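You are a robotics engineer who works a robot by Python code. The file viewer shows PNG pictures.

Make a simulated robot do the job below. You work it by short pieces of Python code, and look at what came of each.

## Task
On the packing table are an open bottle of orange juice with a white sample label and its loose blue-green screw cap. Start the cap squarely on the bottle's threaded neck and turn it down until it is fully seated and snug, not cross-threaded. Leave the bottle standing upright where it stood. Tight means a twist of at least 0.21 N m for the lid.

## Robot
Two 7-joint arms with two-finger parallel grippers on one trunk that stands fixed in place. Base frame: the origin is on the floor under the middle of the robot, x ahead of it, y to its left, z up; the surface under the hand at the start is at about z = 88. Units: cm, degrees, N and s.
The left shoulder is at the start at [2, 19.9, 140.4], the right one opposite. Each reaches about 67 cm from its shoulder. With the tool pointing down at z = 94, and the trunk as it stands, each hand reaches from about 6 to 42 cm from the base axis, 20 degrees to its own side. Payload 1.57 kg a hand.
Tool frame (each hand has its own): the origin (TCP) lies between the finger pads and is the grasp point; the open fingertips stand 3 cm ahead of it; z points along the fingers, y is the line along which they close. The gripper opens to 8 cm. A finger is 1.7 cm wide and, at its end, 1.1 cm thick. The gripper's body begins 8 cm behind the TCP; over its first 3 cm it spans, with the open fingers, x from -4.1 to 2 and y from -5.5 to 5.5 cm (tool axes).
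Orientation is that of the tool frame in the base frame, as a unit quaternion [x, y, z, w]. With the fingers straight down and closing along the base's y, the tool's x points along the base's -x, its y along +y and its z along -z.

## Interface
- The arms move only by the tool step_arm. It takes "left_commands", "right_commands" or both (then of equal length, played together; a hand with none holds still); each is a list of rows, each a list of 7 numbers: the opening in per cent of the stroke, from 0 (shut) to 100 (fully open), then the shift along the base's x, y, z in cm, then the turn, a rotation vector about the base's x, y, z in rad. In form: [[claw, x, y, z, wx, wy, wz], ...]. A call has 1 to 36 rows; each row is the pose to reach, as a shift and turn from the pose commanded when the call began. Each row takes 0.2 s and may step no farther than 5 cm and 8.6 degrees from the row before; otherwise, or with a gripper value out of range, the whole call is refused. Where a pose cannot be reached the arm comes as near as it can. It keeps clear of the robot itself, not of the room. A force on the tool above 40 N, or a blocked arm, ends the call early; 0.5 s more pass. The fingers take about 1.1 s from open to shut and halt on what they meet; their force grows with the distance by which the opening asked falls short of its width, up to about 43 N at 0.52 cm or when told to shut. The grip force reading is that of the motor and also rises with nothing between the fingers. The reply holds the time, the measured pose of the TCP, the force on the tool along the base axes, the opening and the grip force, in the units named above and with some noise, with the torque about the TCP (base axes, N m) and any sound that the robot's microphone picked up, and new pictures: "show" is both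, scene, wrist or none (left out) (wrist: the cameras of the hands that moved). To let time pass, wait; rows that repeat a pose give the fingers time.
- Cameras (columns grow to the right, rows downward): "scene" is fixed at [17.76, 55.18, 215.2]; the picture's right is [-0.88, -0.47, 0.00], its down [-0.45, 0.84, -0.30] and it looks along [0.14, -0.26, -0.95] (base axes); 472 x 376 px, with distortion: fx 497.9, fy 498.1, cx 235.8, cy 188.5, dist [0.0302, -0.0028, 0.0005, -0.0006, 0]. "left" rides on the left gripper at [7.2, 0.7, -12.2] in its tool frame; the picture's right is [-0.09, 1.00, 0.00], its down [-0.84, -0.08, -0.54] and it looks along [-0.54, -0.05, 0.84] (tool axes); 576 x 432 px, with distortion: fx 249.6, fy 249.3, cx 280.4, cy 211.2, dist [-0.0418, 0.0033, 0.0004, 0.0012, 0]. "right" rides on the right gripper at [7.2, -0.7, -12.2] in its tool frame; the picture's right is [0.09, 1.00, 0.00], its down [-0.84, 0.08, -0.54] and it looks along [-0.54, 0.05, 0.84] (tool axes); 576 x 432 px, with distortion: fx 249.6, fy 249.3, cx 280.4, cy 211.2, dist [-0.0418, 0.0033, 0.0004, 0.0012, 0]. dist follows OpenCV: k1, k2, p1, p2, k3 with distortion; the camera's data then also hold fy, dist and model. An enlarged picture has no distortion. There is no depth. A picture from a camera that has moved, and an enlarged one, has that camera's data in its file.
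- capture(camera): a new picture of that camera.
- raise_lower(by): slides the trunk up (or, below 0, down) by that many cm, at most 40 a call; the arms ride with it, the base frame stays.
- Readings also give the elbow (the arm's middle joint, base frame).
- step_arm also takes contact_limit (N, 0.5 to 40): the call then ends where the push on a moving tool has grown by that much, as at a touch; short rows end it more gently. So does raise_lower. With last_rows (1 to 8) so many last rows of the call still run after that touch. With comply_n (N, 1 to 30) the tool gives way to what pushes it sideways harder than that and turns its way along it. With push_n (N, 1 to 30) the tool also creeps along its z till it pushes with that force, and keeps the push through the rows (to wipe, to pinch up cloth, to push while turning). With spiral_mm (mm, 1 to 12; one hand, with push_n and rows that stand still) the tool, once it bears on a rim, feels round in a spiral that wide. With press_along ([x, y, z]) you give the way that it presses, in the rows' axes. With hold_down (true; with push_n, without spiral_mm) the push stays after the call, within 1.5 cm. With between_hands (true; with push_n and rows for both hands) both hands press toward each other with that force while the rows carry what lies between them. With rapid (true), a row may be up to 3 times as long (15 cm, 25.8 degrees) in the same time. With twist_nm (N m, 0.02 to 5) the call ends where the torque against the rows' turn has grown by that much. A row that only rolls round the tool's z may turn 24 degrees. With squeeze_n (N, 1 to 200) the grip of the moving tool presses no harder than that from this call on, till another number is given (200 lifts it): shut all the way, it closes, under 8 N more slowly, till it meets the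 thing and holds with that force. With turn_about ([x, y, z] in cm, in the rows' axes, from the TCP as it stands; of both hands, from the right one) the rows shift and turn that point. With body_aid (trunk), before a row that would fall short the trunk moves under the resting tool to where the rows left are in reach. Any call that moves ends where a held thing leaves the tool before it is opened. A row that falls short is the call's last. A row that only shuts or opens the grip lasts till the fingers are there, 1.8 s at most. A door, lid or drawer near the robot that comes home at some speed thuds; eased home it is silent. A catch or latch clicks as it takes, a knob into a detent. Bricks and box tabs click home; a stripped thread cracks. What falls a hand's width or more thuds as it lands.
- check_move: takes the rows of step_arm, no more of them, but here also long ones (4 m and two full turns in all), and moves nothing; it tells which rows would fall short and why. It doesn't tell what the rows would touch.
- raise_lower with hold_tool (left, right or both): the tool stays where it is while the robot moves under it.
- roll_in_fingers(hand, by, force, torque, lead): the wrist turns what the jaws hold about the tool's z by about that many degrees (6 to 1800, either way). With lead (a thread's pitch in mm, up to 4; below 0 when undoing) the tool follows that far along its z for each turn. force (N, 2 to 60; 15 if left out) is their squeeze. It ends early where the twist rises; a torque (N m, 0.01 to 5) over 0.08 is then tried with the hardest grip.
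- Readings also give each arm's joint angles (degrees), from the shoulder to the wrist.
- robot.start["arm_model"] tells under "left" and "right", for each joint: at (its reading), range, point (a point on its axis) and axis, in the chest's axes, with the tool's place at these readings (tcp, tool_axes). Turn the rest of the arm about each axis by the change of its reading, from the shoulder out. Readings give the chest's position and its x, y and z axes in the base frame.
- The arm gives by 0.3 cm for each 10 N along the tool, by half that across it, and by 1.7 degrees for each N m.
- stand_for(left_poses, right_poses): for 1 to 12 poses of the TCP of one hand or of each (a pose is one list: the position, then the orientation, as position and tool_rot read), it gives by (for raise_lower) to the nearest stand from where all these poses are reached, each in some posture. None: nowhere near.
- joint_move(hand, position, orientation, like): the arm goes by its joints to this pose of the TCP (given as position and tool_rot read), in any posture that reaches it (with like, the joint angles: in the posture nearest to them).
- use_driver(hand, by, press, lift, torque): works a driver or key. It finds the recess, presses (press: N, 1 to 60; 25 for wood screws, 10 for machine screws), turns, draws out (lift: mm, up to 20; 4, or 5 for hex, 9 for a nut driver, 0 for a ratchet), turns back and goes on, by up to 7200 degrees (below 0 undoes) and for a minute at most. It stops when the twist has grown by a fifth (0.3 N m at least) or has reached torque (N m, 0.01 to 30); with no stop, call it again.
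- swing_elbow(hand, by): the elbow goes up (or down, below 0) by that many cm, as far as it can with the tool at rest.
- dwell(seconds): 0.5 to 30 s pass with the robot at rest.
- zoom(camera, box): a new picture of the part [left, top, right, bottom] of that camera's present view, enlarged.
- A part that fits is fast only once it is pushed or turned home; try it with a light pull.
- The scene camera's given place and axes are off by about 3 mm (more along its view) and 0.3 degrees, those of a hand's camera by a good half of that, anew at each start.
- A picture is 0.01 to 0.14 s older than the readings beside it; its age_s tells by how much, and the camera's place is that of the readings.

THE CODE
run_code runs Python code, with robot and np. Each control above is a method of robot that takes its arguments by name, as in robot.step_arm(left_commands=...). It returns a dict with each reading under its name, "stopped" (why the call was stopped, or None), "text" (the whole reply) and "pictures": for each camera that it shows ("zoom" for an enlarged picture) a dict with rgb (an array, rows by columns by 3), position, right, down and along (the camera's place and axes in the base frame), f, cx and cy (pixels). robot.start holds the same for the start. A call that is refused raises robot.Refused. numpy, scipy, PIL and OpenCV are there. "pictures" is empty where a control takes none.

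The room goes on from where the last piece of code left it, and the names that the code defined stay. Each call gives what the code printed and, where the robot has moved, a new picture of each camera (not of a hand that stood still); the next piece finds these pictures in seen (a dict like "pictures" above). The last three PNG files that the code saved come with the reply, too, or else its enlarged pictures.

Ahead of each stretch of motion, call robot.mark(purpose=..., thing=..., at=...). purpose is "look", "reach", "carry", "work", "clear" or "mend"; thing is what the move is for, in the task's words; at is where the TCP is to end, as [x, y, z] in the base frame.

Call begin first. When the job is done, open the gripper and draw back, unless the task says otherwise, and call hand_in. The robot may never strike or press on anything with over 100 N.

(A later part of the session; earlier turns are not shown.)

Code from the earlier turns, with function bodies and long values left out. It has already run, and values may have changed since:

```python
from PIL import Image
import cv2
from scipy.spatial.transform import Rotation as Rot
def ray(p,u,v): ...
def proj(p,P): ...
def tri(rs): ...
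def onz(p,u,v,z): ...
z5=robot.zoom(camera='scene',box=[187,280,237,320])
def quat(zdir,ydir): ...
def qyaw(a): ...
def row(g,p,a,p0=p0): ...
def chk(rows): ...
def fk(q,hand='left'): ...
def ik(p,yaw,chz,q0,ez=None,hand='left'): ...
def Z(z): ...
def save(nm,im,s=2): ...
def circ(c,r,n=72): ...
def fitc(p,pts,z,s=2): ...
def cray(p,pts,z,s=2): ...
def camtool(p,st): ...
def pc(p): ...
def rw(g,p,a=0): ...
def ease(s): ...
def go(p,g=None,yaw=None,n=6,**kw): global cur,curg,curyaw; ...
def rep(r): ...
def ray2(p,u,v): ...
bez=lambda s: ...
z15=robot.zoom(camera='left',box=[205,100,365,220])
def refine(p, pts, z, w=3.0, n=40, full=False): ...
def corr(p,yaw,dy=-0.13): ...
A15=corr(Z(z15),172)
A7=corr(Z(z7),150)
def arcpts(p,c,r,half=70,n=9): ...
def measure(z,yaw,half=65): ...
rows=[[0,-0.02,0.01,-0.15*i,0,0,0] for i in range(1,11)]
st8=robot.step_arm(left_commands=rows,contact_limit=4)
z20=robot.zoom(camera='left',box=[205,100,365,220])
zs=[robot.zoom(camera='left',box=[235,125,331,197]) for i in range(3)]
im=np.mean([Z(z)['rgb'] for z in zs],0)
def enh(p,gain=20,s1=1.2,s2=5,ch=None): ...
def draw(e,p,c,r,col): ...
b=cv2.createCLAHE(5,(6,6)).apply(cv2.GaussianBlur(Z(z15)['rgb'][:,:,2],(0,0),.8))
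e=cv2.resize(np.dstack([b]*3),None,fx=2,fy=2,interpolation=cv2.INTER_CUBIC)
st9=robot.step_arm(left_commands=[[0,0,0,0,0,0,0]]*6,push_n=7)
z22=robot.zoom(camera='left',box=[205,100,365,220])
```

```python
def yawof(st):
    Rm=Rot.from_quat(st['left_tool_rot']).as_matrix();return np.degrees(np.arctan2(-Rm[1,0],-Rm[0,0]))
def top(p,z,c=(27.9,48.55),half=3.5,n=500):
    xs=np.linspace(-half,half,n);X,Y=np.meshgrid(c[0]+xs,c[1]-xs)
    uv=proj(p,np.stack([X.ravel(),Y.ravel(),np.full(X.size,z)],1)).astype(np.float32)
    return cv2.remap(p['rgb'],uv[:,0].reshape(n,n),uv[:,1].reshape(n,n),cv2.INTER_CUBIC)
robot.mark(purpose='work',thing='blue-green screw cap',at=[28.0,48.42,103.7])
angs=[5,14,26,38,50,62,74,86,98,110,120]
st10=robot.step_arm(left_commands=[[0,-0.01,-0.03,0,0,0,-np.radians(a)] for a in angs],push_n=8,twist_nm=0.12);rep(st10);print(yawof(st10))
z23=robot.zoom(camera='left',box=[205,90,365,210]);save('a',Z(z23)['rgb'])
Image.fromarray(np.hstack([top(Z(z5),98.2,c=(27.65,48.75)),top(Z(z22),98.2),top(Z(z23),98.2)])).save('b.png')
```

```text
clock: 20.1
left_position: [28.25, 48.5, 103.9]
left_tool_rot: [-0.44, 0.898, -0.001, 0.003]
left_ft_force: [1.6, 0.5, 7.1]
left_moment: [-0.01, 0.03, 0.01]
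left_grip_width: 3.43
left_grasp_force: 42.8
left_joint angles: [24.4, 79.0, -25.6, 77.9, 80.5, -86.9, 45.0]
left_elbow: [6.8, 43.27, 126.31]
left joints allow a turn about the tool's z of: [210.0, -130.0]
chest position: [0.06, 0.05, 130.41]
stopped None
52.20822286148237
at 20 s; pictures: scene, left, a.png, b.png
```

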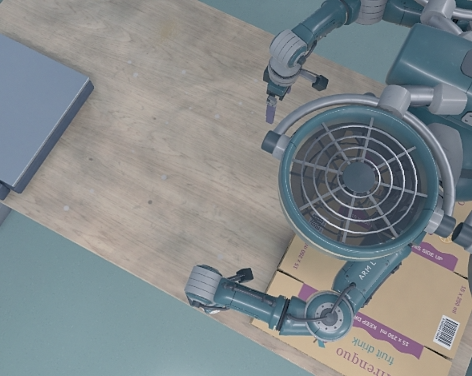

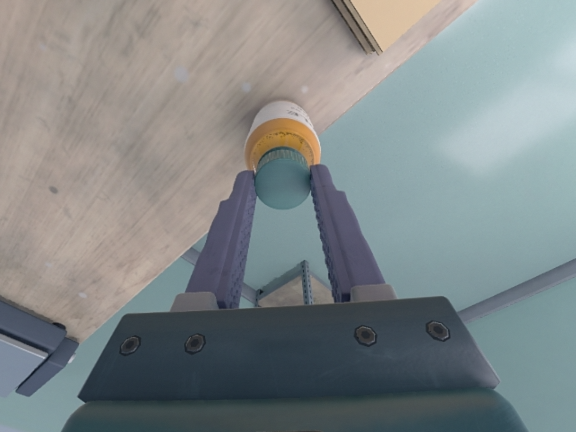

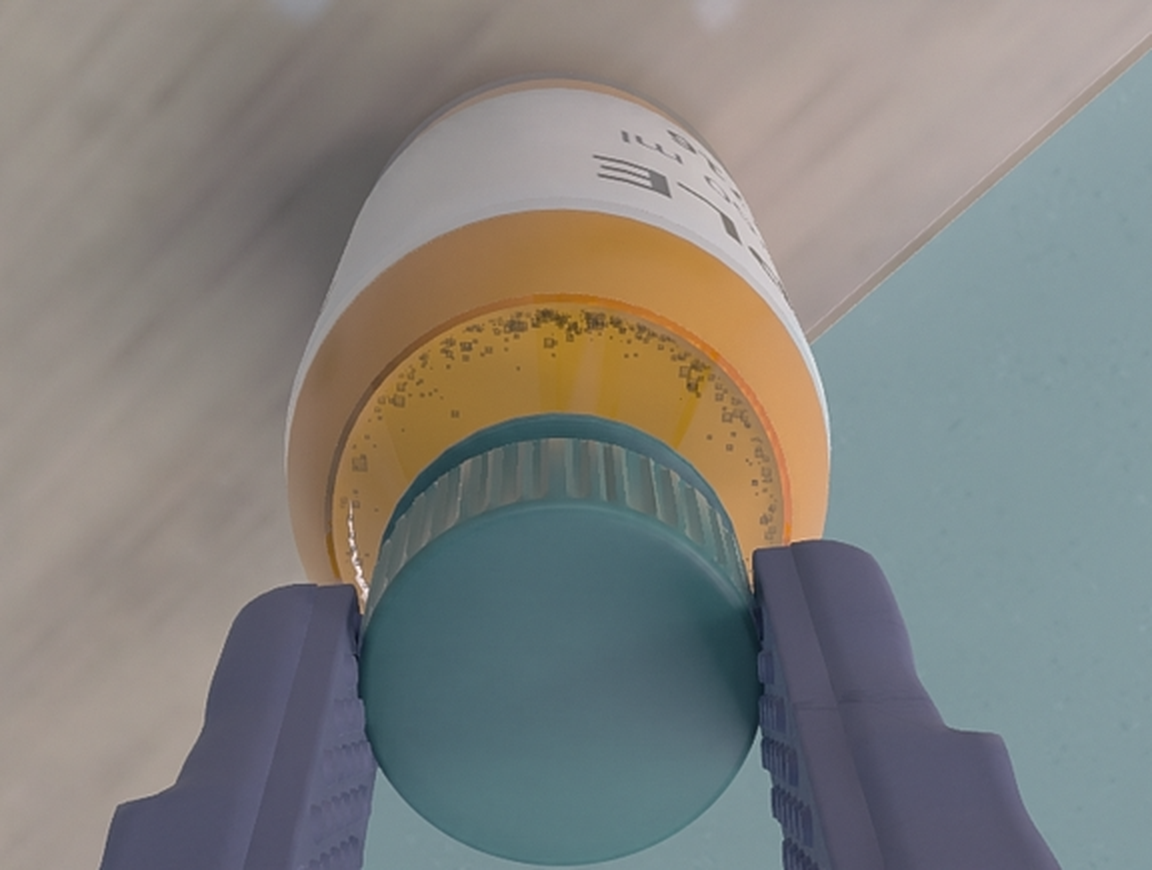

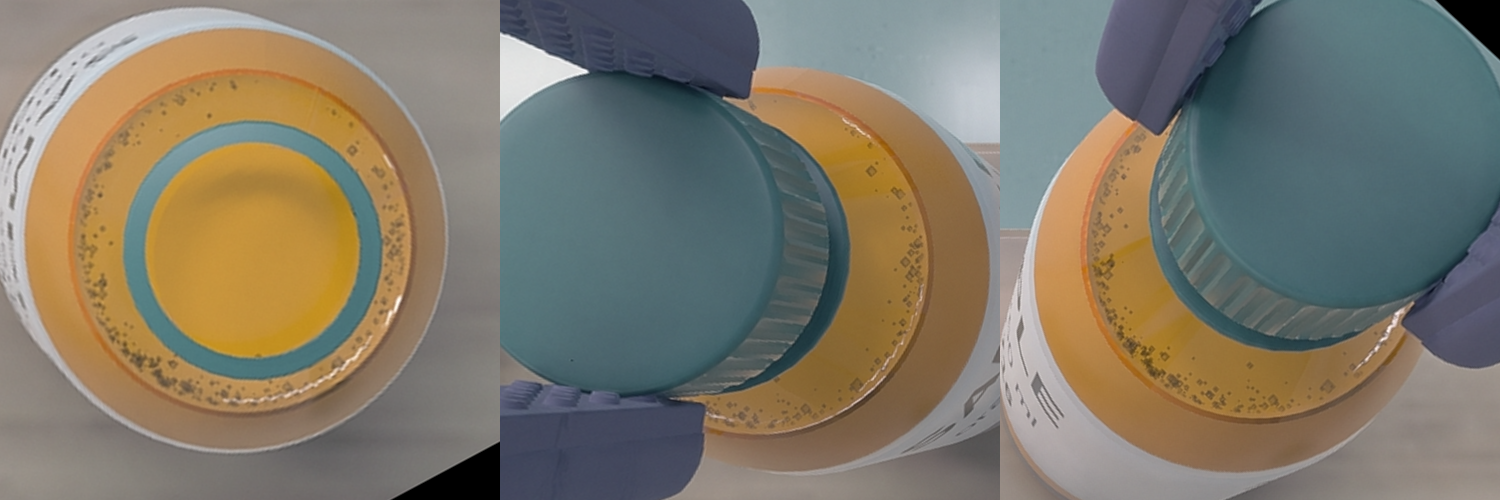

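```python
robot.mark(purpose='work',thing='blue-green screw cap',at=[28.1,48.45,103.6])
angs=[4]+list(range(12,203,10))
st11=robot.step_arm(left_commands=[[0,0,0,0,0,0,-np.radians(a)] for a in angs],push_n=16,twist_nm=0.12);rep(st11);print(yawof(st11))
z24=robot.zoom(camera='left',box=[205,90,365,210]);save('a',Z(z24)['rgb'])
Image.fromarray(np.hstack([top(Z(z5),98.2,c=(27.6,48.85)),top(Z(z23),98.2),top(Z(z24),98.2)])).save('b.png')
```

```text
clock: 24.6
left_position: [28.13, 48.57, 103.53]
left_tool_rot: [0.874, 0.486, 0.003, 0.0]
left_ft_force: [-0.7, -0.2, 2.2]
left_moment: [-0.01, 0.09, 0.0]
left_grip_width: 3.43
left_grasp_force: 42.6
left_joint angles: [26.3, 79.6, -28.6, 77.9, 81.1, -85.9, -128.8]
left_elbow: [6.62, 43.12, 126.29]
left joints allow a turn about the tool's z of: [40.0, -300.0]
chest position: [0.03, 0.04, 130.39]
stopped in row 19 (left hand): the torque grew by the amount asked; the commanded pose is now the measured one
stopped stopped in row 19 (left hand): the torque grew by the amount asked; the commanded pose is now the measured one
-121.84583493055948
at 25 s; pictures: scene, left, a.png, b.png
```

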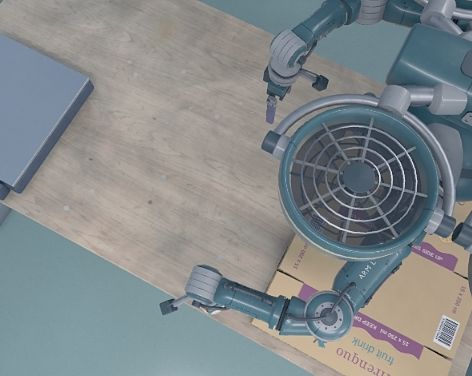

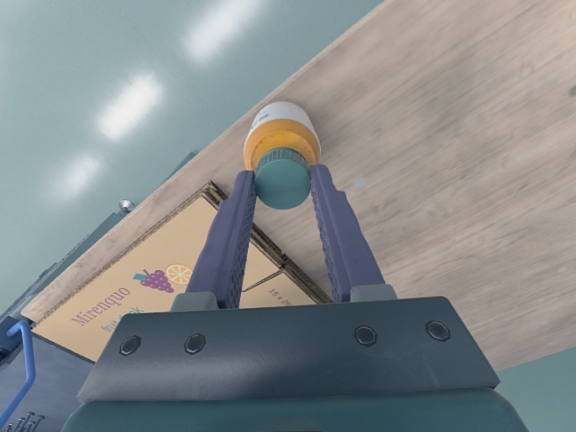

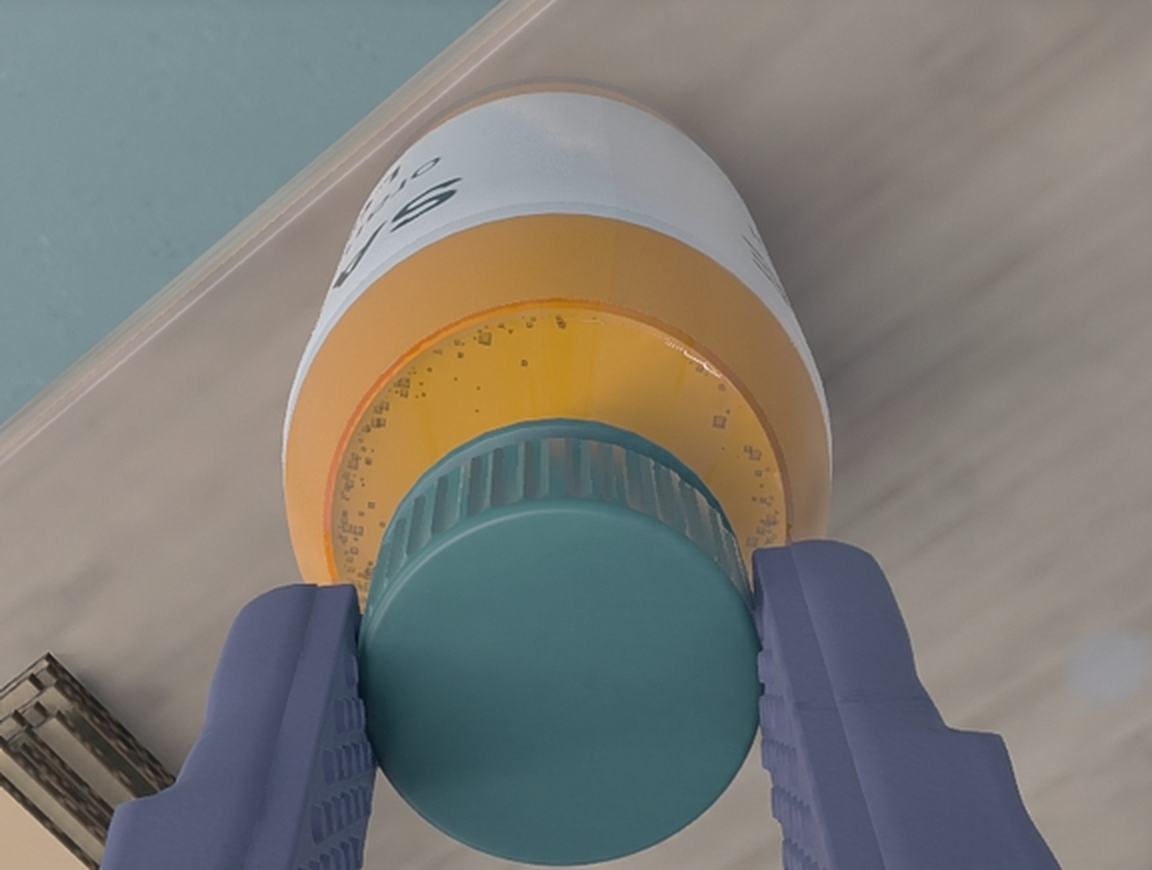

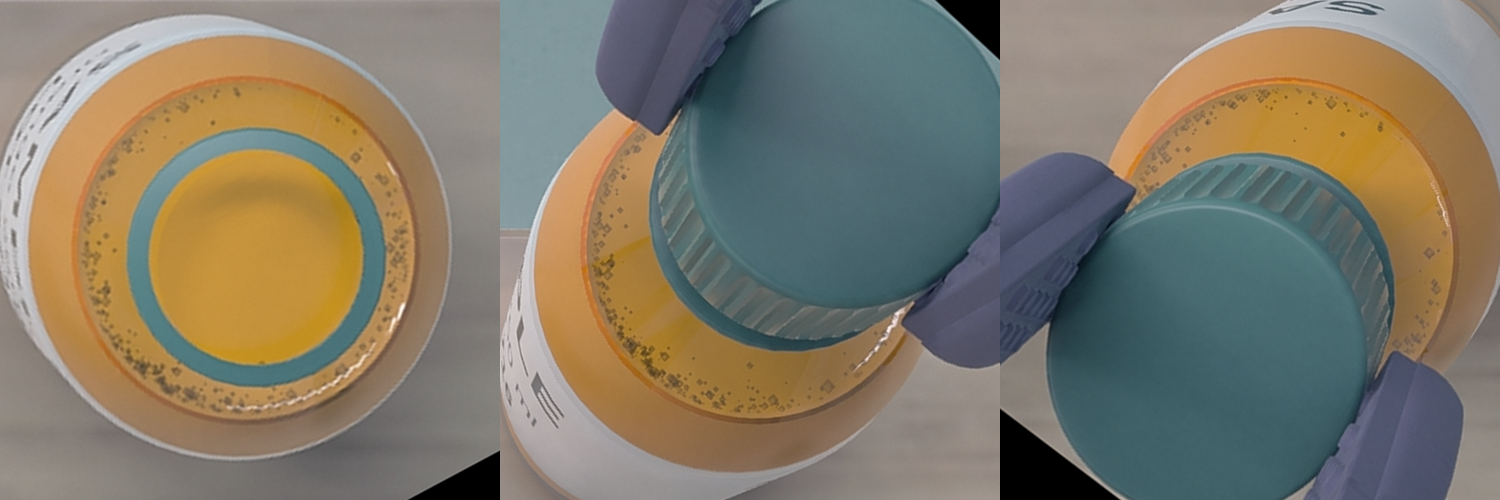

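```python
def polar(p,c,z=98.2):
    t=np.radians(np.arange(0,360,.5));rr=np.linspace(1.95,2.32,14);T,RR=np.meshgrid(t,rr)
    uv=proj(p,np.stack([c[0]+RR.ravel()*np.cos(T.ravel()),c[1]+RR.ravel()*np.sin(T.ravel()),np.full(T.size,z)],1)).astype(np.float32)
    return cv2.remap(p['rgb'],uv[:,0].reshape(T.shape),uv[:,1].reshape(T.shape),cv2.INTER_CUBIC)
def az(p,edge,b):
    c,_=fitc(p,edge,98.2);q=onz(p,b[0]/2,b[1]/2,98.2);return c,np.degrees(np.arctan2(q[1]-c[1],q[0]-c[0]))
print(az(Z(z15),[(343,360),(400,220),(550,147),(700,205),(770,350),(745,455)],(411,258)))
print(az(Z(z24),[(322,520),(390,370),(555,298),(720,365),(792,520)],(719,422)))
rp=np.array(st11['right_position']);rq=Rot.from_quat(st11['right_tool_rot']);print(rp)
def rpose(azd,th):
    a=np.radians(azd);t=np.radians(th);zd=np.array([np.cos(a)*np.cos(t),np.sin(a)*np.cos(t),-np.sin(t)])
    return quat(zd,[-np.sin(a),np.cos(a),0]),zd
lp=np.array(st11['left_position'])
for H in ([28,28],[28,26],[28,24],[26,27]):
  for azd in (55,65,75):
    for th in (32,):
        q,zd=rpose(azd,th);G=np.array(H+[94.0])-0.8*zd;hd=np.array([zd[0],zd[1],0]);hd/=np.linalg.norm(hd);pre=G-7.5*hd+[0,0,2.0]
        rv=list((q*rq.inv()).as_rotvec())
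        dl=[H[0]-lp[0],H[1]-lp[1],1.3,0,0,np.radians(40)]
        t=robot.check_move(left_commands=[[0]+dl]*2,right_commands=[[100]+list(pre-rp)+rv,[100]+list(G-rp)+rv])['text']
        print(H,azd,th,t[:230])
```

```text
(array([28.076, 48.453,  2.456]), np.float64(38.21720131835674))
(array([28.349, 48.492,  2.462]), np.float64(0.036901603054374156))
[ 34.84   1.75 109.78]
[28, 28] 55 32 right hand would fall short: row 1, 2 (row 1: the arm would meet the robot's body; short by 15.9 cm and 47.0 degrees; the last pose is in reach with the trunk moved by -20.0 cm; with body_aid the robot looks for a place from which
[28, 28] 65 32 right hand would fall short: row 1, 2 (row 1: the arm would meet the robot's body; short by 13.9 cm and 46.0 degrees; the last pose is in reach with the trunk moved by -5.0 cm; with body_aid the robot looks for a place from which 
[28, 28] 75 32 right hand would fall short: row 2 (row 2: the arm would meet the robot's body; short by 0.9 cm and 0.0 degrees; the last pose is in reach with the trunk moved by -5.0 cm; with body_aid the robot looks for a place from which the r
[28, 26] 55 32 right hand would fall short: row 1, 2 (row 1: the arm would meet the robot's body; short by 14.9 cm and 47.0 degrees; the last pose is in reach with the trunk moved by -5.0 cm; with body_aid the robot looks for a place from which 
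[28, 26] 65 32 right hand would fall short: row 1, 2 (row 1: the arm would meet the robot's body; short by 12.5 cm and 44.0 degrees; another posture of the arm reaches the last pose; with body_aid the robot looks for a place from which the rows 
[28, 26] 75 32 every row is in reach
[28, 24] 55 32 right hand would fall short: row 1, 2 (row 1: the arm would meet the robot's body; short by 13.9 cm and 46.0 degrees; another posture of the arm reaches the last pose; with body_aid the robot looks for a place from which the rows 
[28, 24] 65 32 right hand would fall short: row 1, 2 (row 1: the arm would meet the robot's body; short by 11.1 cm and 42.0 degrees; another posture of the arm reaches the last pose; with body_aid the robot looks for a place from which the rows 
[28, 24] 75 32 every row is in reach
[26, 27] 55 32 right hand would fall short: row 1, 2 (row 1: the arm would meet the robot's body; short by 16.6 cm and 49.0 degrees; the last pose is in reach with the trunk moved by -25.0 cm; with body_aid the robot looks for a place from which
[26, 27] 65 32 right hand would fall short: row 1, 2 (row 1: the arm would meet the robot's body; short by 14.7 cm and 49.0 degrees; the last pose is in reach with the trunk moved by -5.0 cm; with body_aid the robot looks for a place from which 
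[26, 27] 75 32 right hand would fall short: row 1, 2 (row 1: the arm would meet the robot's body; short by 10.9 cm and 41.0 degrees; another posture of the arm reaches the last pose; with body_aid the robot looks for a place from which the rows
at 25 s; pictures: scene
```

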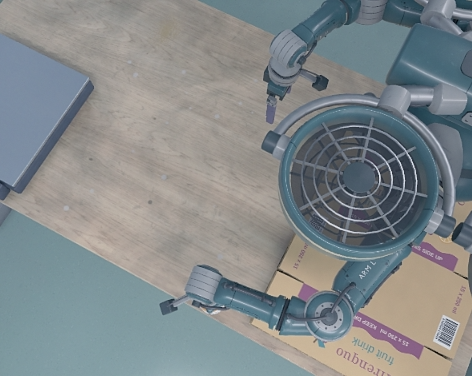

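```python
H=np.array([28.5,24.5,lp[2]+1.3])
robot.mark(purpose='carry',thing='bottle of orange juice, to where the right hand can hold it',at=list(H))
st12=robot.step_arm(left_commands=[[0,0,-0.05,0.35,0,0,0],[0,0,-0.3,0.95,0,0,0],[0,0,-0.6,1.3,0,0,0]]);rep(st12)
z25=robot.zoom(camera='left',box=[205,90,365,210]);save('a',Z(z25)['rgb'])
```

```text
clock: 25.7
left_position: [28.03, 47.88, 104.89]
left_tool_rot: [0.874, 0.486, 0.003, 0.001]
left_ft_force: [0.3, 0.1, -2.5]
left_moment: [0.04, 0.0, 0.0]
left_grip_width: 3.43
left_grasp_force: 42.5
left_joint angles: [26.7, 81.0, -28.0, 80.8, 82.0, -87.4, -126.7]
left_elbow: [6.48, 43.42, 126.73]
left joints allow a turn about the tool's z of: [40.0, -300.0]
chest position: [0.02, -0.0, 130.41]
stopped None
at 26 s; pictures: scene, left, a.png
```

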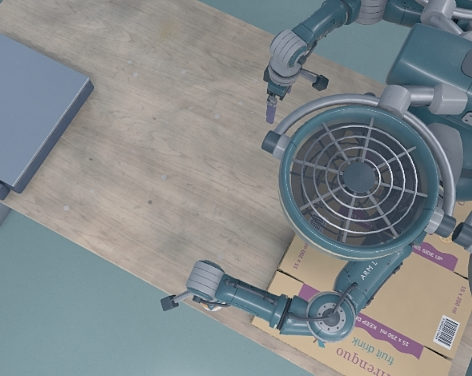

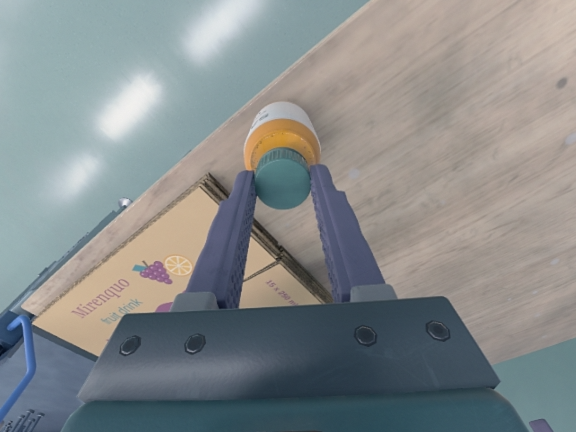

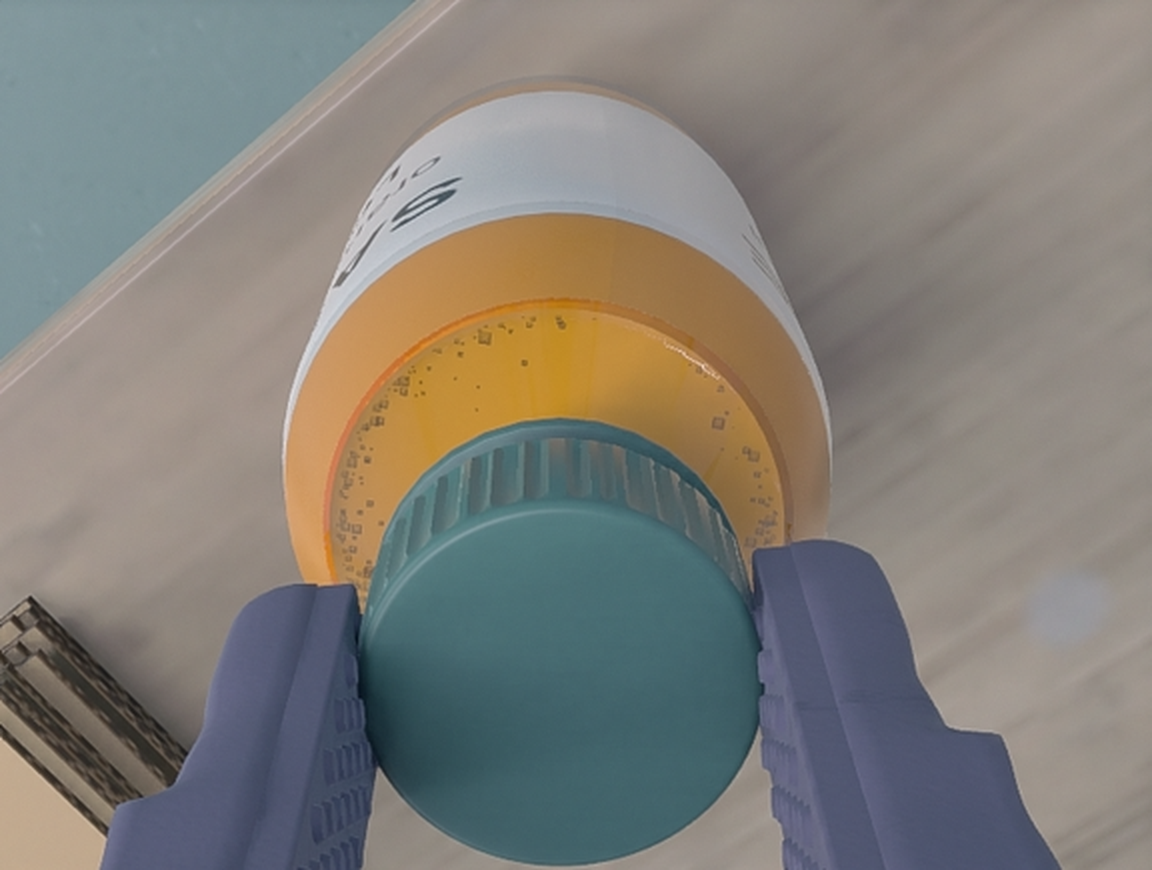

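```python
azd,th=77,32
qR,zd=rpose(azd,th);hd=np.array([zd[0],zd[1],0]);hd/=np.linalg.norm(hd)
G=np.array([H[0],H[1],94.5])-0.8*zd;pre=G-7.5*hd+[0,0,2.0]
rv=(qR*rq.inv()).as_rotvec();l12=np.array(st12['left_position']);dL=H-l12;dL[2]=0
n=18
rl=[[0]+list(dL*ease(i/n))+[0,0,np.radians(38)*ease(i/n)] for i in range(1,n+1)]
rr=[[100]+list((pre-rp)*ease(i/n))+list(rv*ease(i/n)) for i in range(1,n+1)]
t=robot.check_move(left_commands=rl+[rl[-1],rl[-1][:6]+[np.radians(-25)]],right_commands=rr+[[100]+list(G-rp)+list(rv)]*2)['text'];print(t);assert t.startswith('every')
robot.mark(purpose='carry',thing='bottle of orange juice, to where the right hand can hold it',at=list(H))
st13=robot.step_arm(left_commands=rl,right_commands=rr);print(st13['text'],pre)
z26=robot.zoom(camera='right',box=[150,90,420,310]);save('a',Z(z26)['rgb'])
```

```text
every row is in reach
clock: 29.8
left_position: [28.56, 24.51, 104.84]
left_tool_rot: [0.668, 0.744, 0.004, 0.0]
left_ft_force: [-0.4, -0.7, -3.0]
left_moment: [0.03, 0.01, -0.03]
left_grip_width: 3.43
left_grasp_force: 43.3
left_joint angles: [42.0, 58.9, -43.5, 121.0, 71.2, -103.9, -33.8]
left_elbow: [12.64, 39.24, 121.28]
right_position: [26.68, 16.48, 96.89]
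right_tool_rot: [-0.545, 0.685, 0.3, 0.378]
right_ft_force: [0.4, 0.0, 0.9]
right_moment: [0.02, 0.0, 0.01]
right_grip_width: 8.02
right_grasp_force: 0.0
right_joint angles: [50.8, 11.0, -100.0, 91.5, -159.1, 21.7, -146.3]
right_elbow: [20.47, -21.59, 115.08]
left joints allow a turn about the tool's z of: [140.0, -210.0]
right joints allow a turn about the tool's z of: [200.0, -30.0]
trunk travel left (down, up): [-68.0, 56.0]
chest position: [0.03, 0.01, 130.43]
chest axes: [[1.0, 0.0, 0.0], [0.0, 1.0, -0.0001], [0.0, 0.0001, 1.0]] [26.66025164 16.53117437 96.92393541]
at 30 s; pictures: scene, right, left, a.png
```

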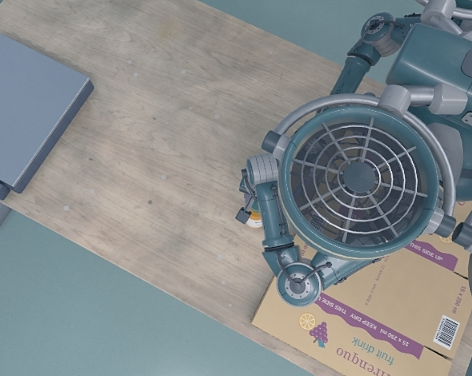

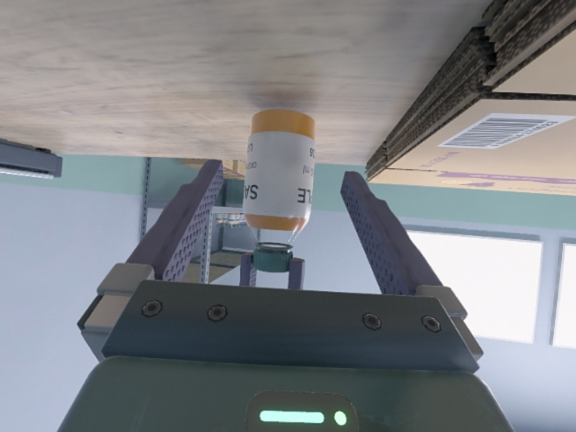

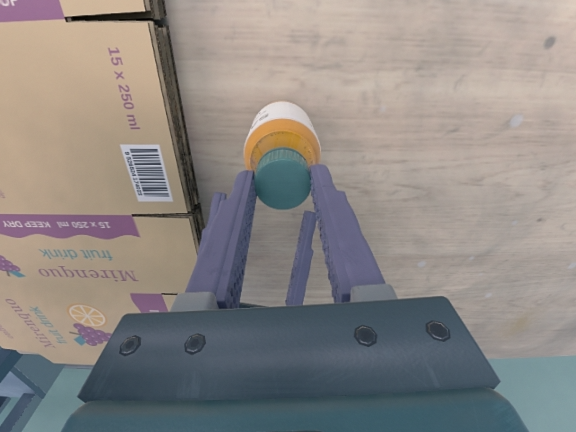

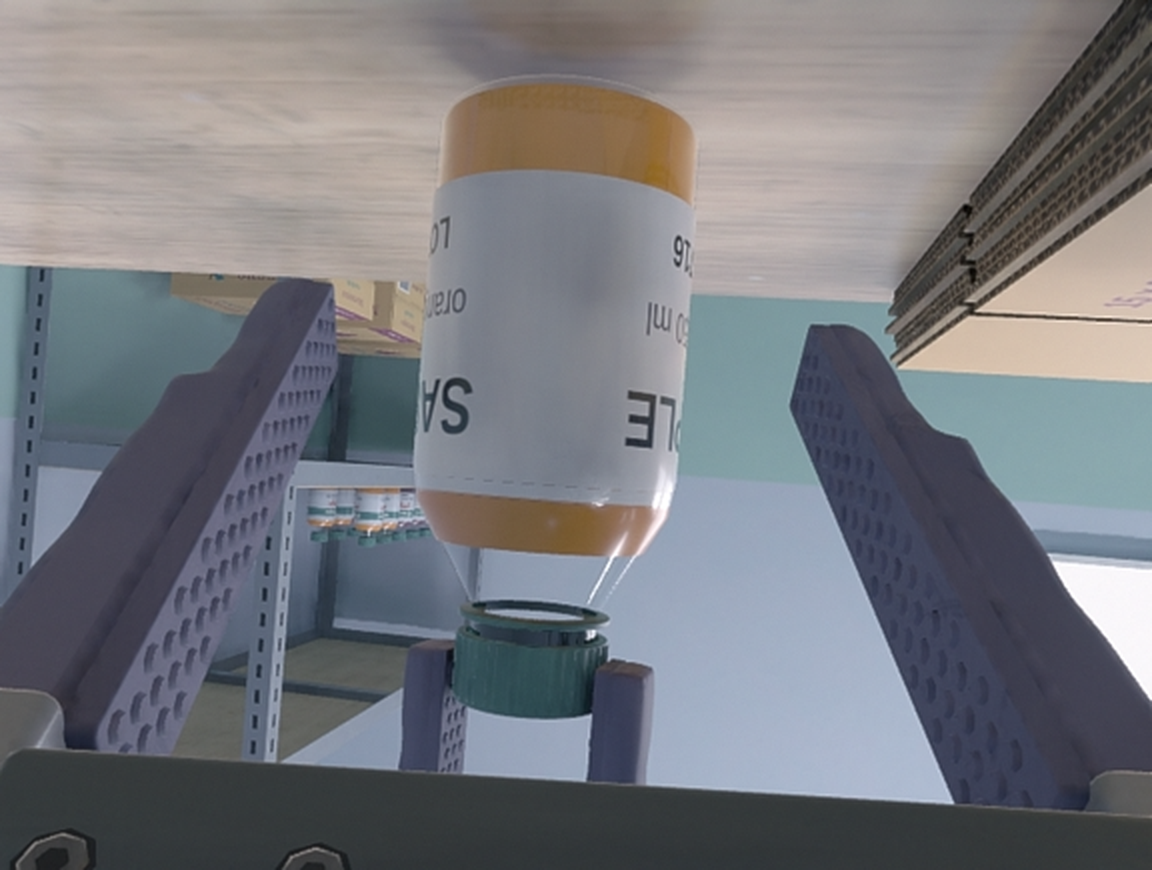

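```python
z27=robot.zoom(camera='right',box=[226,218,322,290]);save('a',Z(z27)['rgb'])
p=Z(z26);Rr=Rot.from_quat(st13['right_tool_rot']).as_matrix();tp=np.array(st13['right_position'])
def tray(p,u,v):
    o,d=ray2(p,u,v);return Rr.T@(o-tp),Rr.T@d
cs=[]
for uv in ((332,283),(339,362),(810,325),(790,405)):
    o,d=tray(p,*uv);cs.append(o+d*(3-o[2])/d[2])
print(np.round(cs,2),np.mean(cs,0))
for a,b in (((436,190),(696,207)),((422,345),(686,365)),((414,460),(679,480)),((454,670),(606,680))):
    o,d1=ray2(p,*a);_,d2=ray2(p,*b);h1=d1[:2]/np.linalg.norm(d1[:2]);h2=d2[:2]/np.linalg.norm(d2[:2]);m=h1+h2;m/=np.linalg.norm(m)
    D=np.linalg.norm(np.array(st13['left_position'][:2])-o[:2]);c=o[:2]+m*D;zz=o[2]+D*(d1[2]+d2[2])/2
    print(c,zz,'r',D*np.sin(np.arccos(h1@h2)/2),'tool',Rr.T@(np.array([*c,zz])-tp))
```

```text
[[ 0.83 -3.95  3.  ]
 [-0.62 -3.88  3.  ]
 [ 0.82  4.16  3.  ]
 [-0.73  4.16  3.  ]] [0.07574577 0.12074663 3.        ]
[28.50089025 24.52167509] 91.37760507617023 r 2.995730467427349 tool [0.25970074 0.04316681 9.91470471]
[28.49385953 24.52305281] 94.76965265243646 r 3.047637920448905 tool [-2.60846574  0.04686427  8.10372556]
[28.45936813 24.52977787] 97.40359398181384 r 3.0621471430403737 tool [-4.83508631  0.0792951   6.69660407]
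[28.47180989 24.52735846] 102.07919964295824 r 1.7693617649531923 tool [-8.78896934  0.06185487  4.20101722]
at 30 s; pictures: a.png
```

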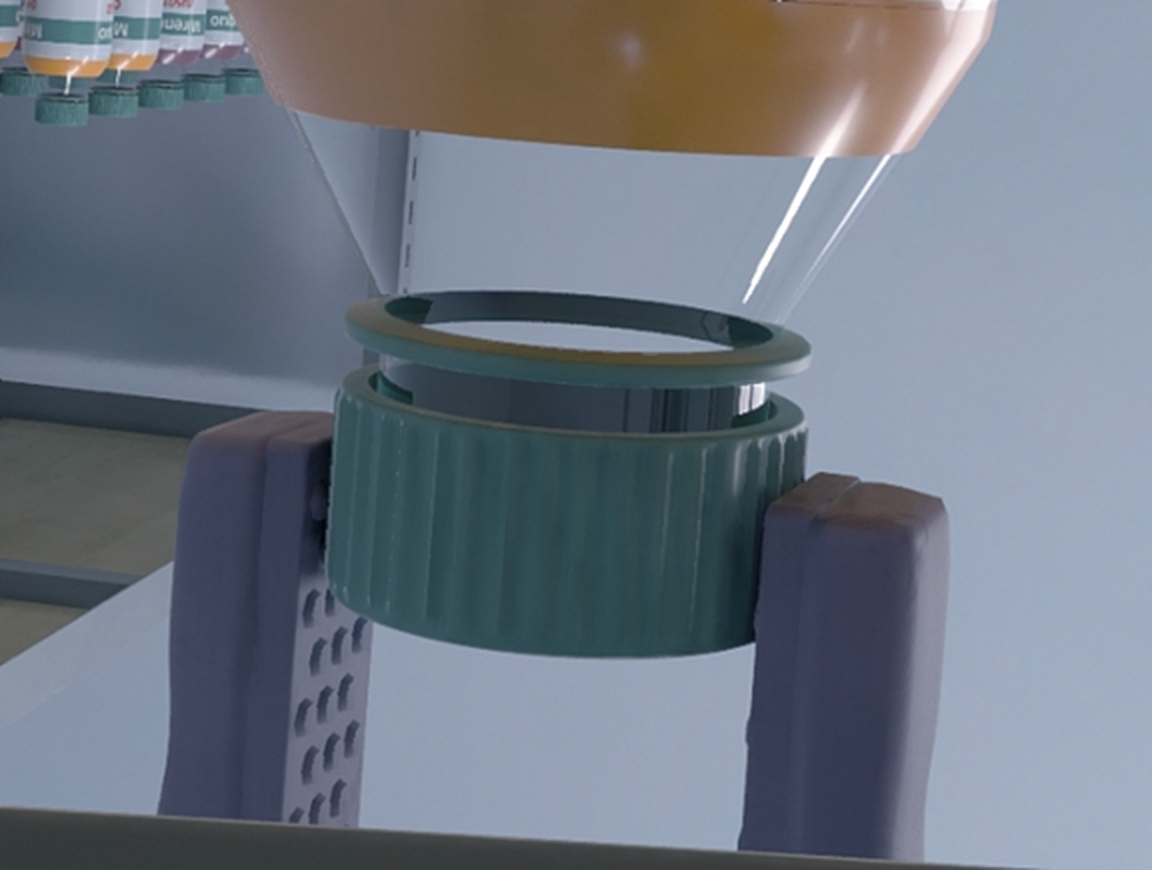

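```python
dR=G-pre-0.04*Rr[:,1];n=7
rr=[[100]+list(dR*ease(i/n))+[0,0,0] for i in range(1,n+1)]+[[0]+list(dR)+[0,0,0]]
robot.mark(purpose='reach',thing='bottle of orange juice',at=list(G))
st14=robot.step_arm(right_commands=rr,squeeze_n=20);print(st14['text'])
z28=robot.zoom(camera='left',box=[205,90,365,210]);save('a',Z(z28)['rgb'])
z29=robot.zoom(camera='right',box=[150,90,420,310]);save('b',Z(z29)['rgb'])
```

```text
clock: 33.1
left_position: [28.58, 24.52, 104.84]
left_tool_rot: [0.667, 0.745, 0.005, 0.002]
left_ft_force: [2.0, 0.0, -2.9]
left_moment: [0.01, -0.15, 0.01]
left_grip_width: 3.43
left_grasp_force: 43.0
left_joint angles: [41.8, 59.0, -43.4, 121.2, 71.1, -103.6, -33.8]
left_elbow: [12.69, 39.42, 121.43]
right_position: [28.48, 23.7, 94.98]
right_tool_rot: [-0.545, 0.683, 0.3, 0.382]
right_ft_force: [-1.6, -1.0, -0.3]
right_moment: [0.05, -0.08, -0.02]
right_grip_width: 6.04
right_grasp_force: 17.3
right_joint angles: [52.3, -10.6, -106.1, 60.6, -151.3, 10.5, -147.0]
right_elbow: [19.62, -12.94, 115.65]
right joints allow a turn about the tool's z of: [140.0, -40.0]
trunk travel left (down, up): [-68.0, 56.0]
chest position: [0.02, 0.01, 130.43]
chest axes: [[1.0, 0.0, -0.0002], [0.0, 1.0, -0.0001], [0.0002, 0.0001, 1.0]]
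at 33 s; pictures: scene, right, a.png, b.png
```

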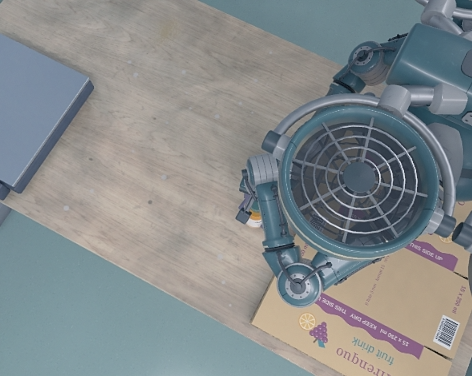

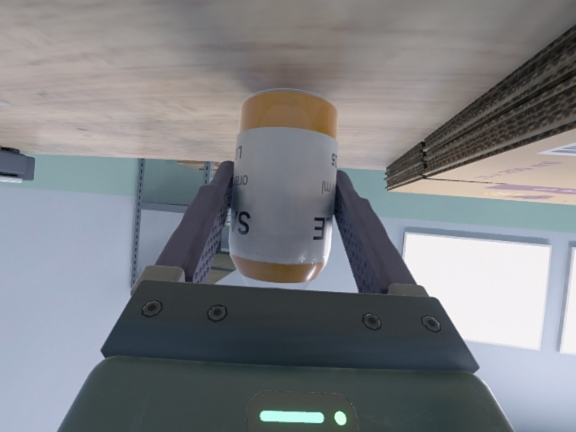

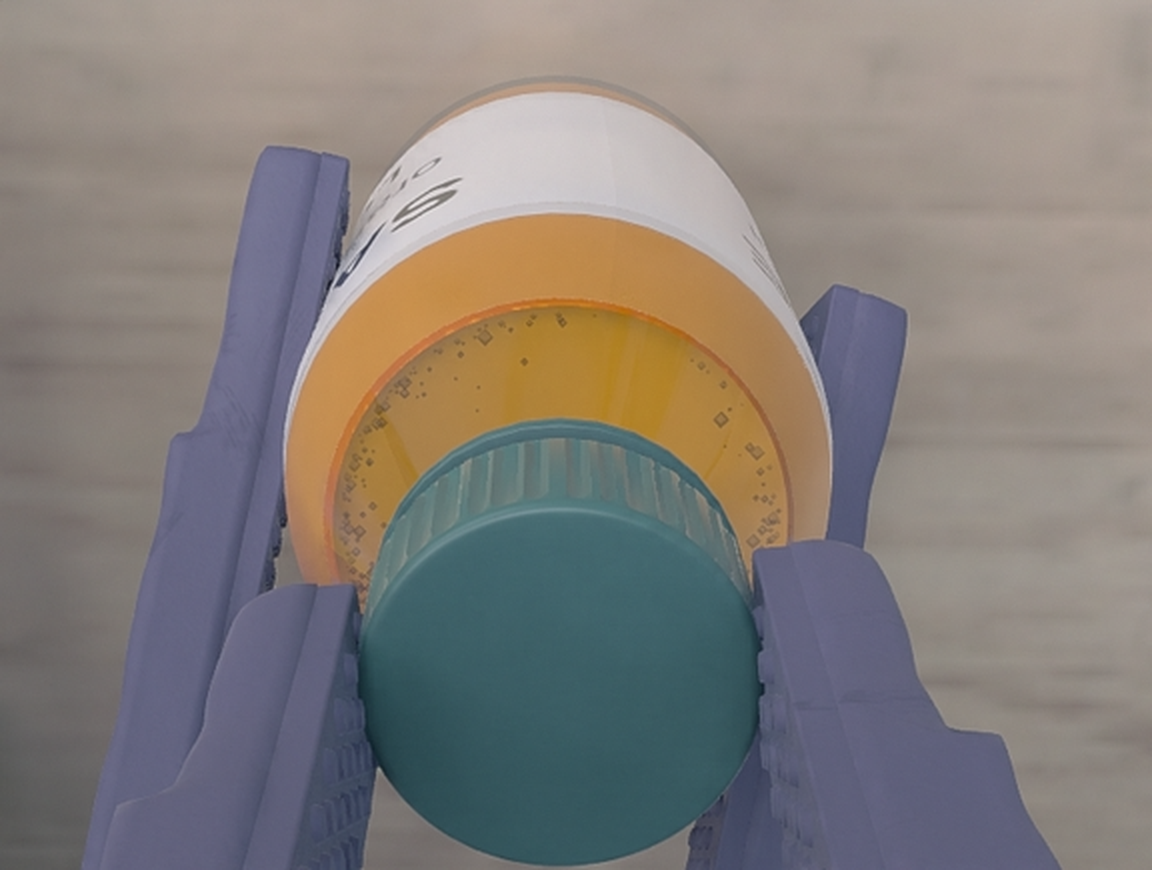

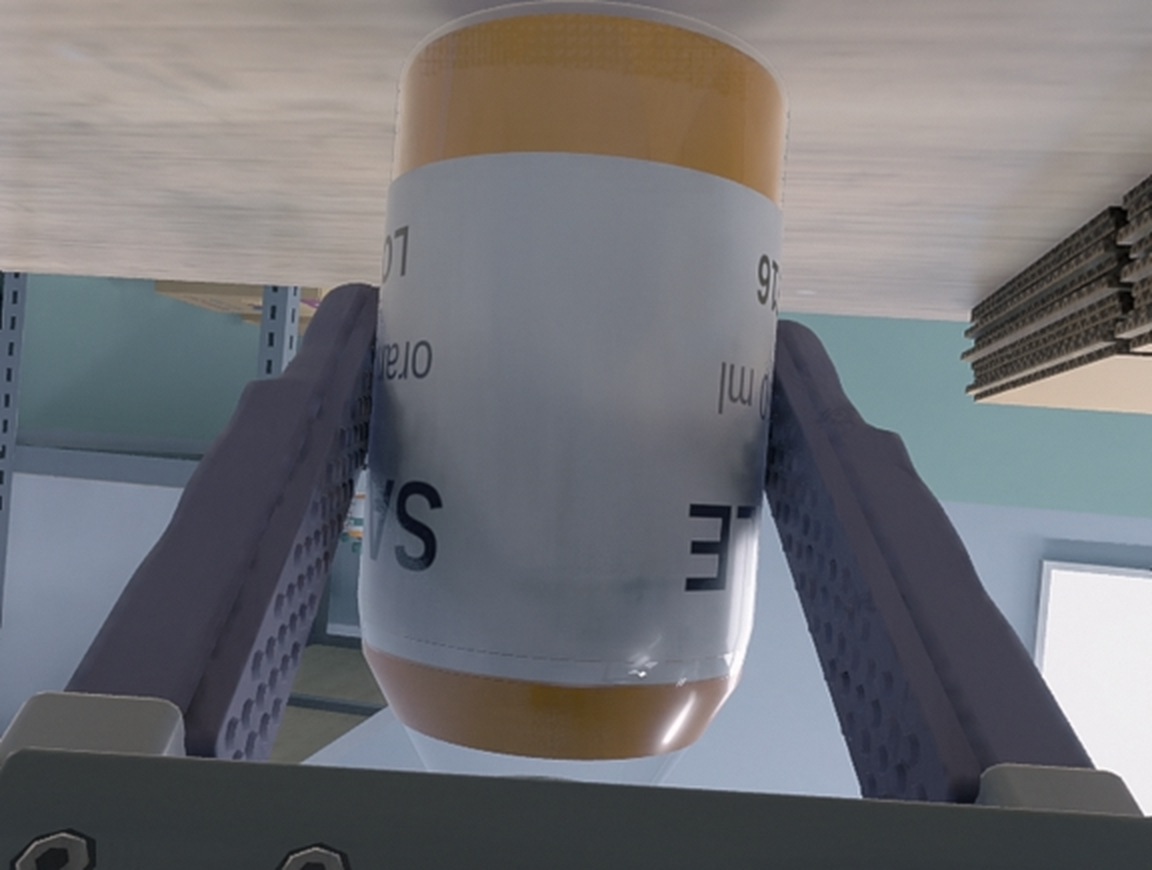

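```python
robot.mark(purpose='work',thing='blue-green screw cap',at=[28.58,24.52,104.8])
angs=[1.5*i for i in range(1,37)]
st15=robot.step_arm(left_commands=[[0,0,0,-0.3*a/360,0,0,-np.radians(a)] for a in angs],twist_nm=0.28);print(st15['text']);print(yawof(st14),yawof(st15))
z30=robot.zoom(camera='left',box=[205,90,365,210]);save('a',Z(z30)['rgb'])
z31=robot.zoom(camera='right',box=[150,90,420,310]);save('b',Z(z31)['rgb'])
```

```text
clock: 35.5
left_position: [28.61, 24.49, 104.88]
left_tool_rot: [0.706, 0.708, 0.004, 0.002]
left_ft_force: [1.1, 0.0, -2.8]
left_moment: [-0.01, -0.06, 0.02]
left_grip_width: 3.43
left_grasp_force: 42.9
left_joint angles: [42.1, 59.3, -43.8, 121.0, 71.4, -103.1, -39.9]
left_elbow: [12.86, 39.67, 121.67]
right_position: [28.53, 23.72, 94.98]
right_tool_rot: [-0.544, 0.686, 0.297, 0.381]
right_ft_force: [-0.6, 0.2, -0.2]
right_moment: [0.0, -0.04, 0.01]
right_grip_width: 6.04
right_grasp_force: 16.6
right_joint angles: [52.0, -10.7, -105.5, 60.8, -151.6, 11.3, -146.9]
right_elbow: [19.97, -13.19, 115.78]
left joints allow a turn about the tool's z of: [130.0, -210.0]
trunk travel left (down, up): [-68.0, 56.0]
chest position: [0.02, 0.01, 130.43]
chest axes: [[1.0, 0.0, -0.0001], [0.0, 1.0, -0.0001], [0.0001, 0.0001, 1.0]]
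stopped in row 5 (left hand): the torque grew by the amount asked; the commanded pose is now the measured one
-83.67522877175568 -89.8372335471726
at 36 s; pictures: scene, left, a.png, b.png
```

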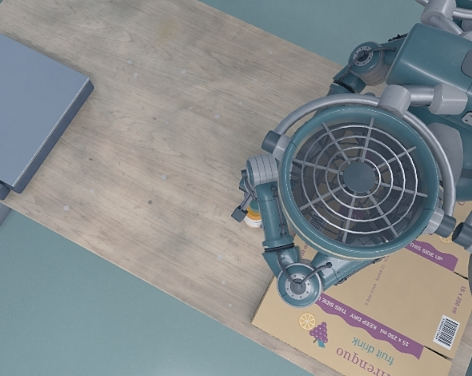

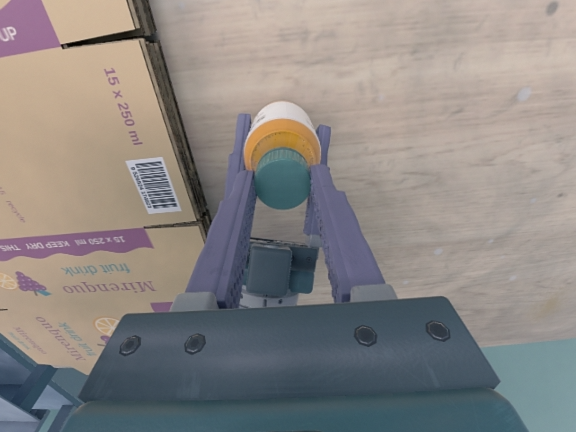

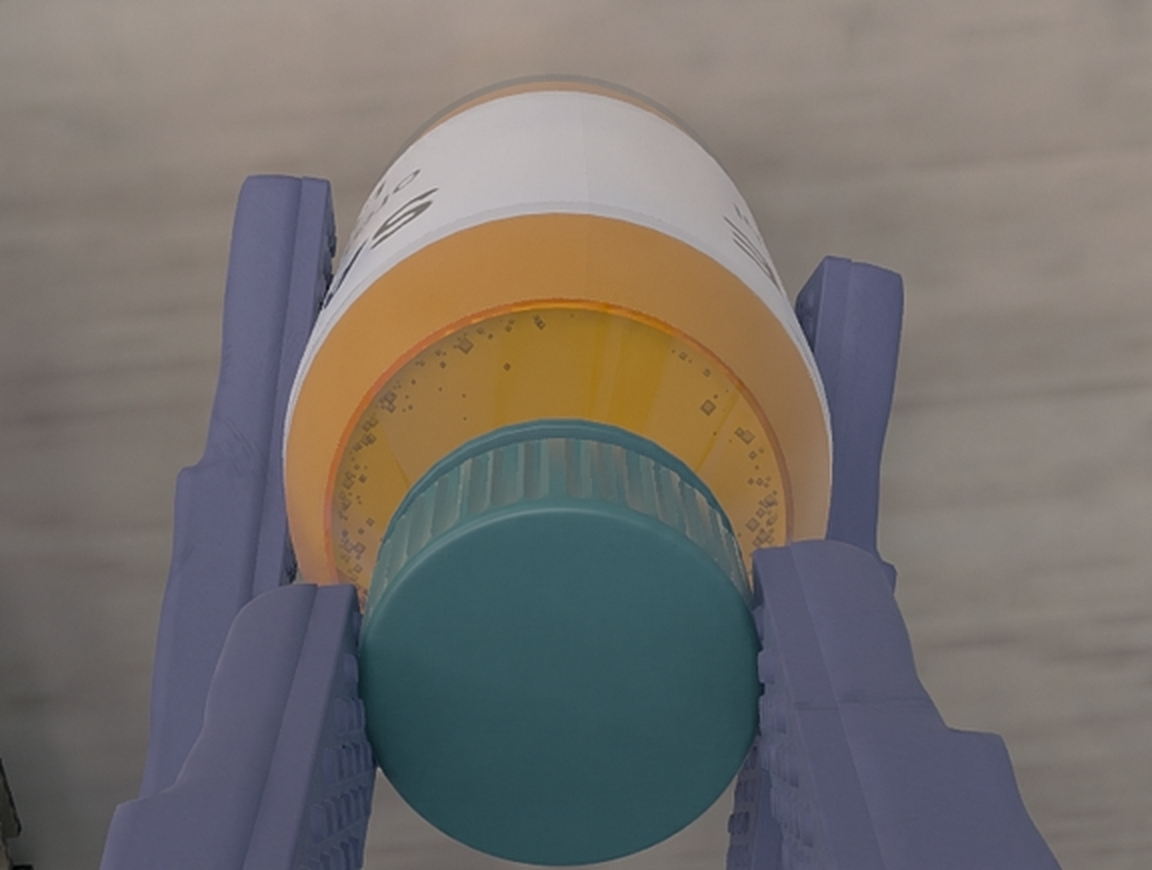

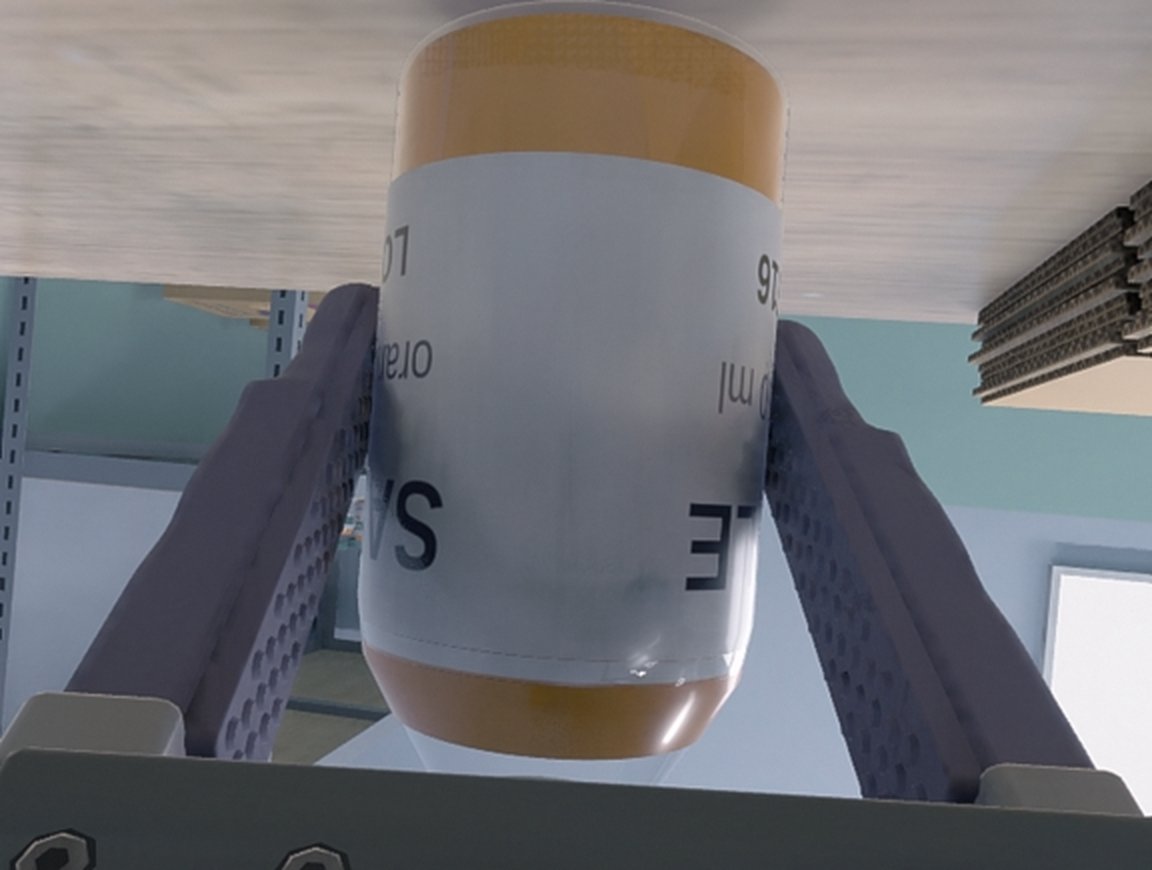

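```python
robot.mark(purpose='work',thing='blue-green screw cap',at=[28.6,24.5,104.85])
st16=robot.step_arm(left_commands=[[0,0,0,0,0,0,-np.radians(a)] for a in (0.7,1.4,2.0,2.0,2.0)],twist_nm=0.42);print(st16['text']);print(yawof(st15),yawof(st16))
z32=robot.zoom(camera='left',box=[205,90,365,210]);save('a',Z(z32)['rgb'])
```

```text
clock: 37.4
left_position: [28.83, 24.66, 104.88]
left_tool_rot: [0.717, 0.697, 0.004, 0.001]
left_ft_force: [-1.4, 1.0, -3.3]
left_mean force: [-1.54, 0.92, -3.49]
left_moment: [0.03, 0.06, 0.3]
left_grip_width: 3.43
left_grasp_force: 43.2
left_joint angles: [42.5, 59.1, -44.1, 120.6, 71.4, -103.2, -41.9]
left_elbow: [12.74, 39.42, 121.58]
right_position: [28.57, 23.77, 94.85]
right_tool_rot: [-0.539, 0.69, 0.296, 0.382]
right_ft_force: [1.8, -0.7, 0.9]
right_mean force: [1.63, -0.55, 0.09]
right_moment: [0.03, 0.08, -0.31]
right_grip_width: 6.04
right_grasp_force: 16.7
right_joint angles: [51.4, -10.6, -104.7, 60.8, -152.3, 11.9, -146.8]
right_elbow: [19.87, -13.0, 115.68]
left joints allow a turn about the tool's z of: [130.0, -220.0]
trunk travel left (down, up): [-68.0, 56.0]
chest position: [0.02, 0.01, 130.43]
chest axes: [[1.0, 0.0, -0.0002], [0.0, 1.0, -0.0001], [0.0002, 0.0001, 1.0]]
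-89.8372335471726 -91.61983391739602
at 37 s; pictures: scene, a.png
```

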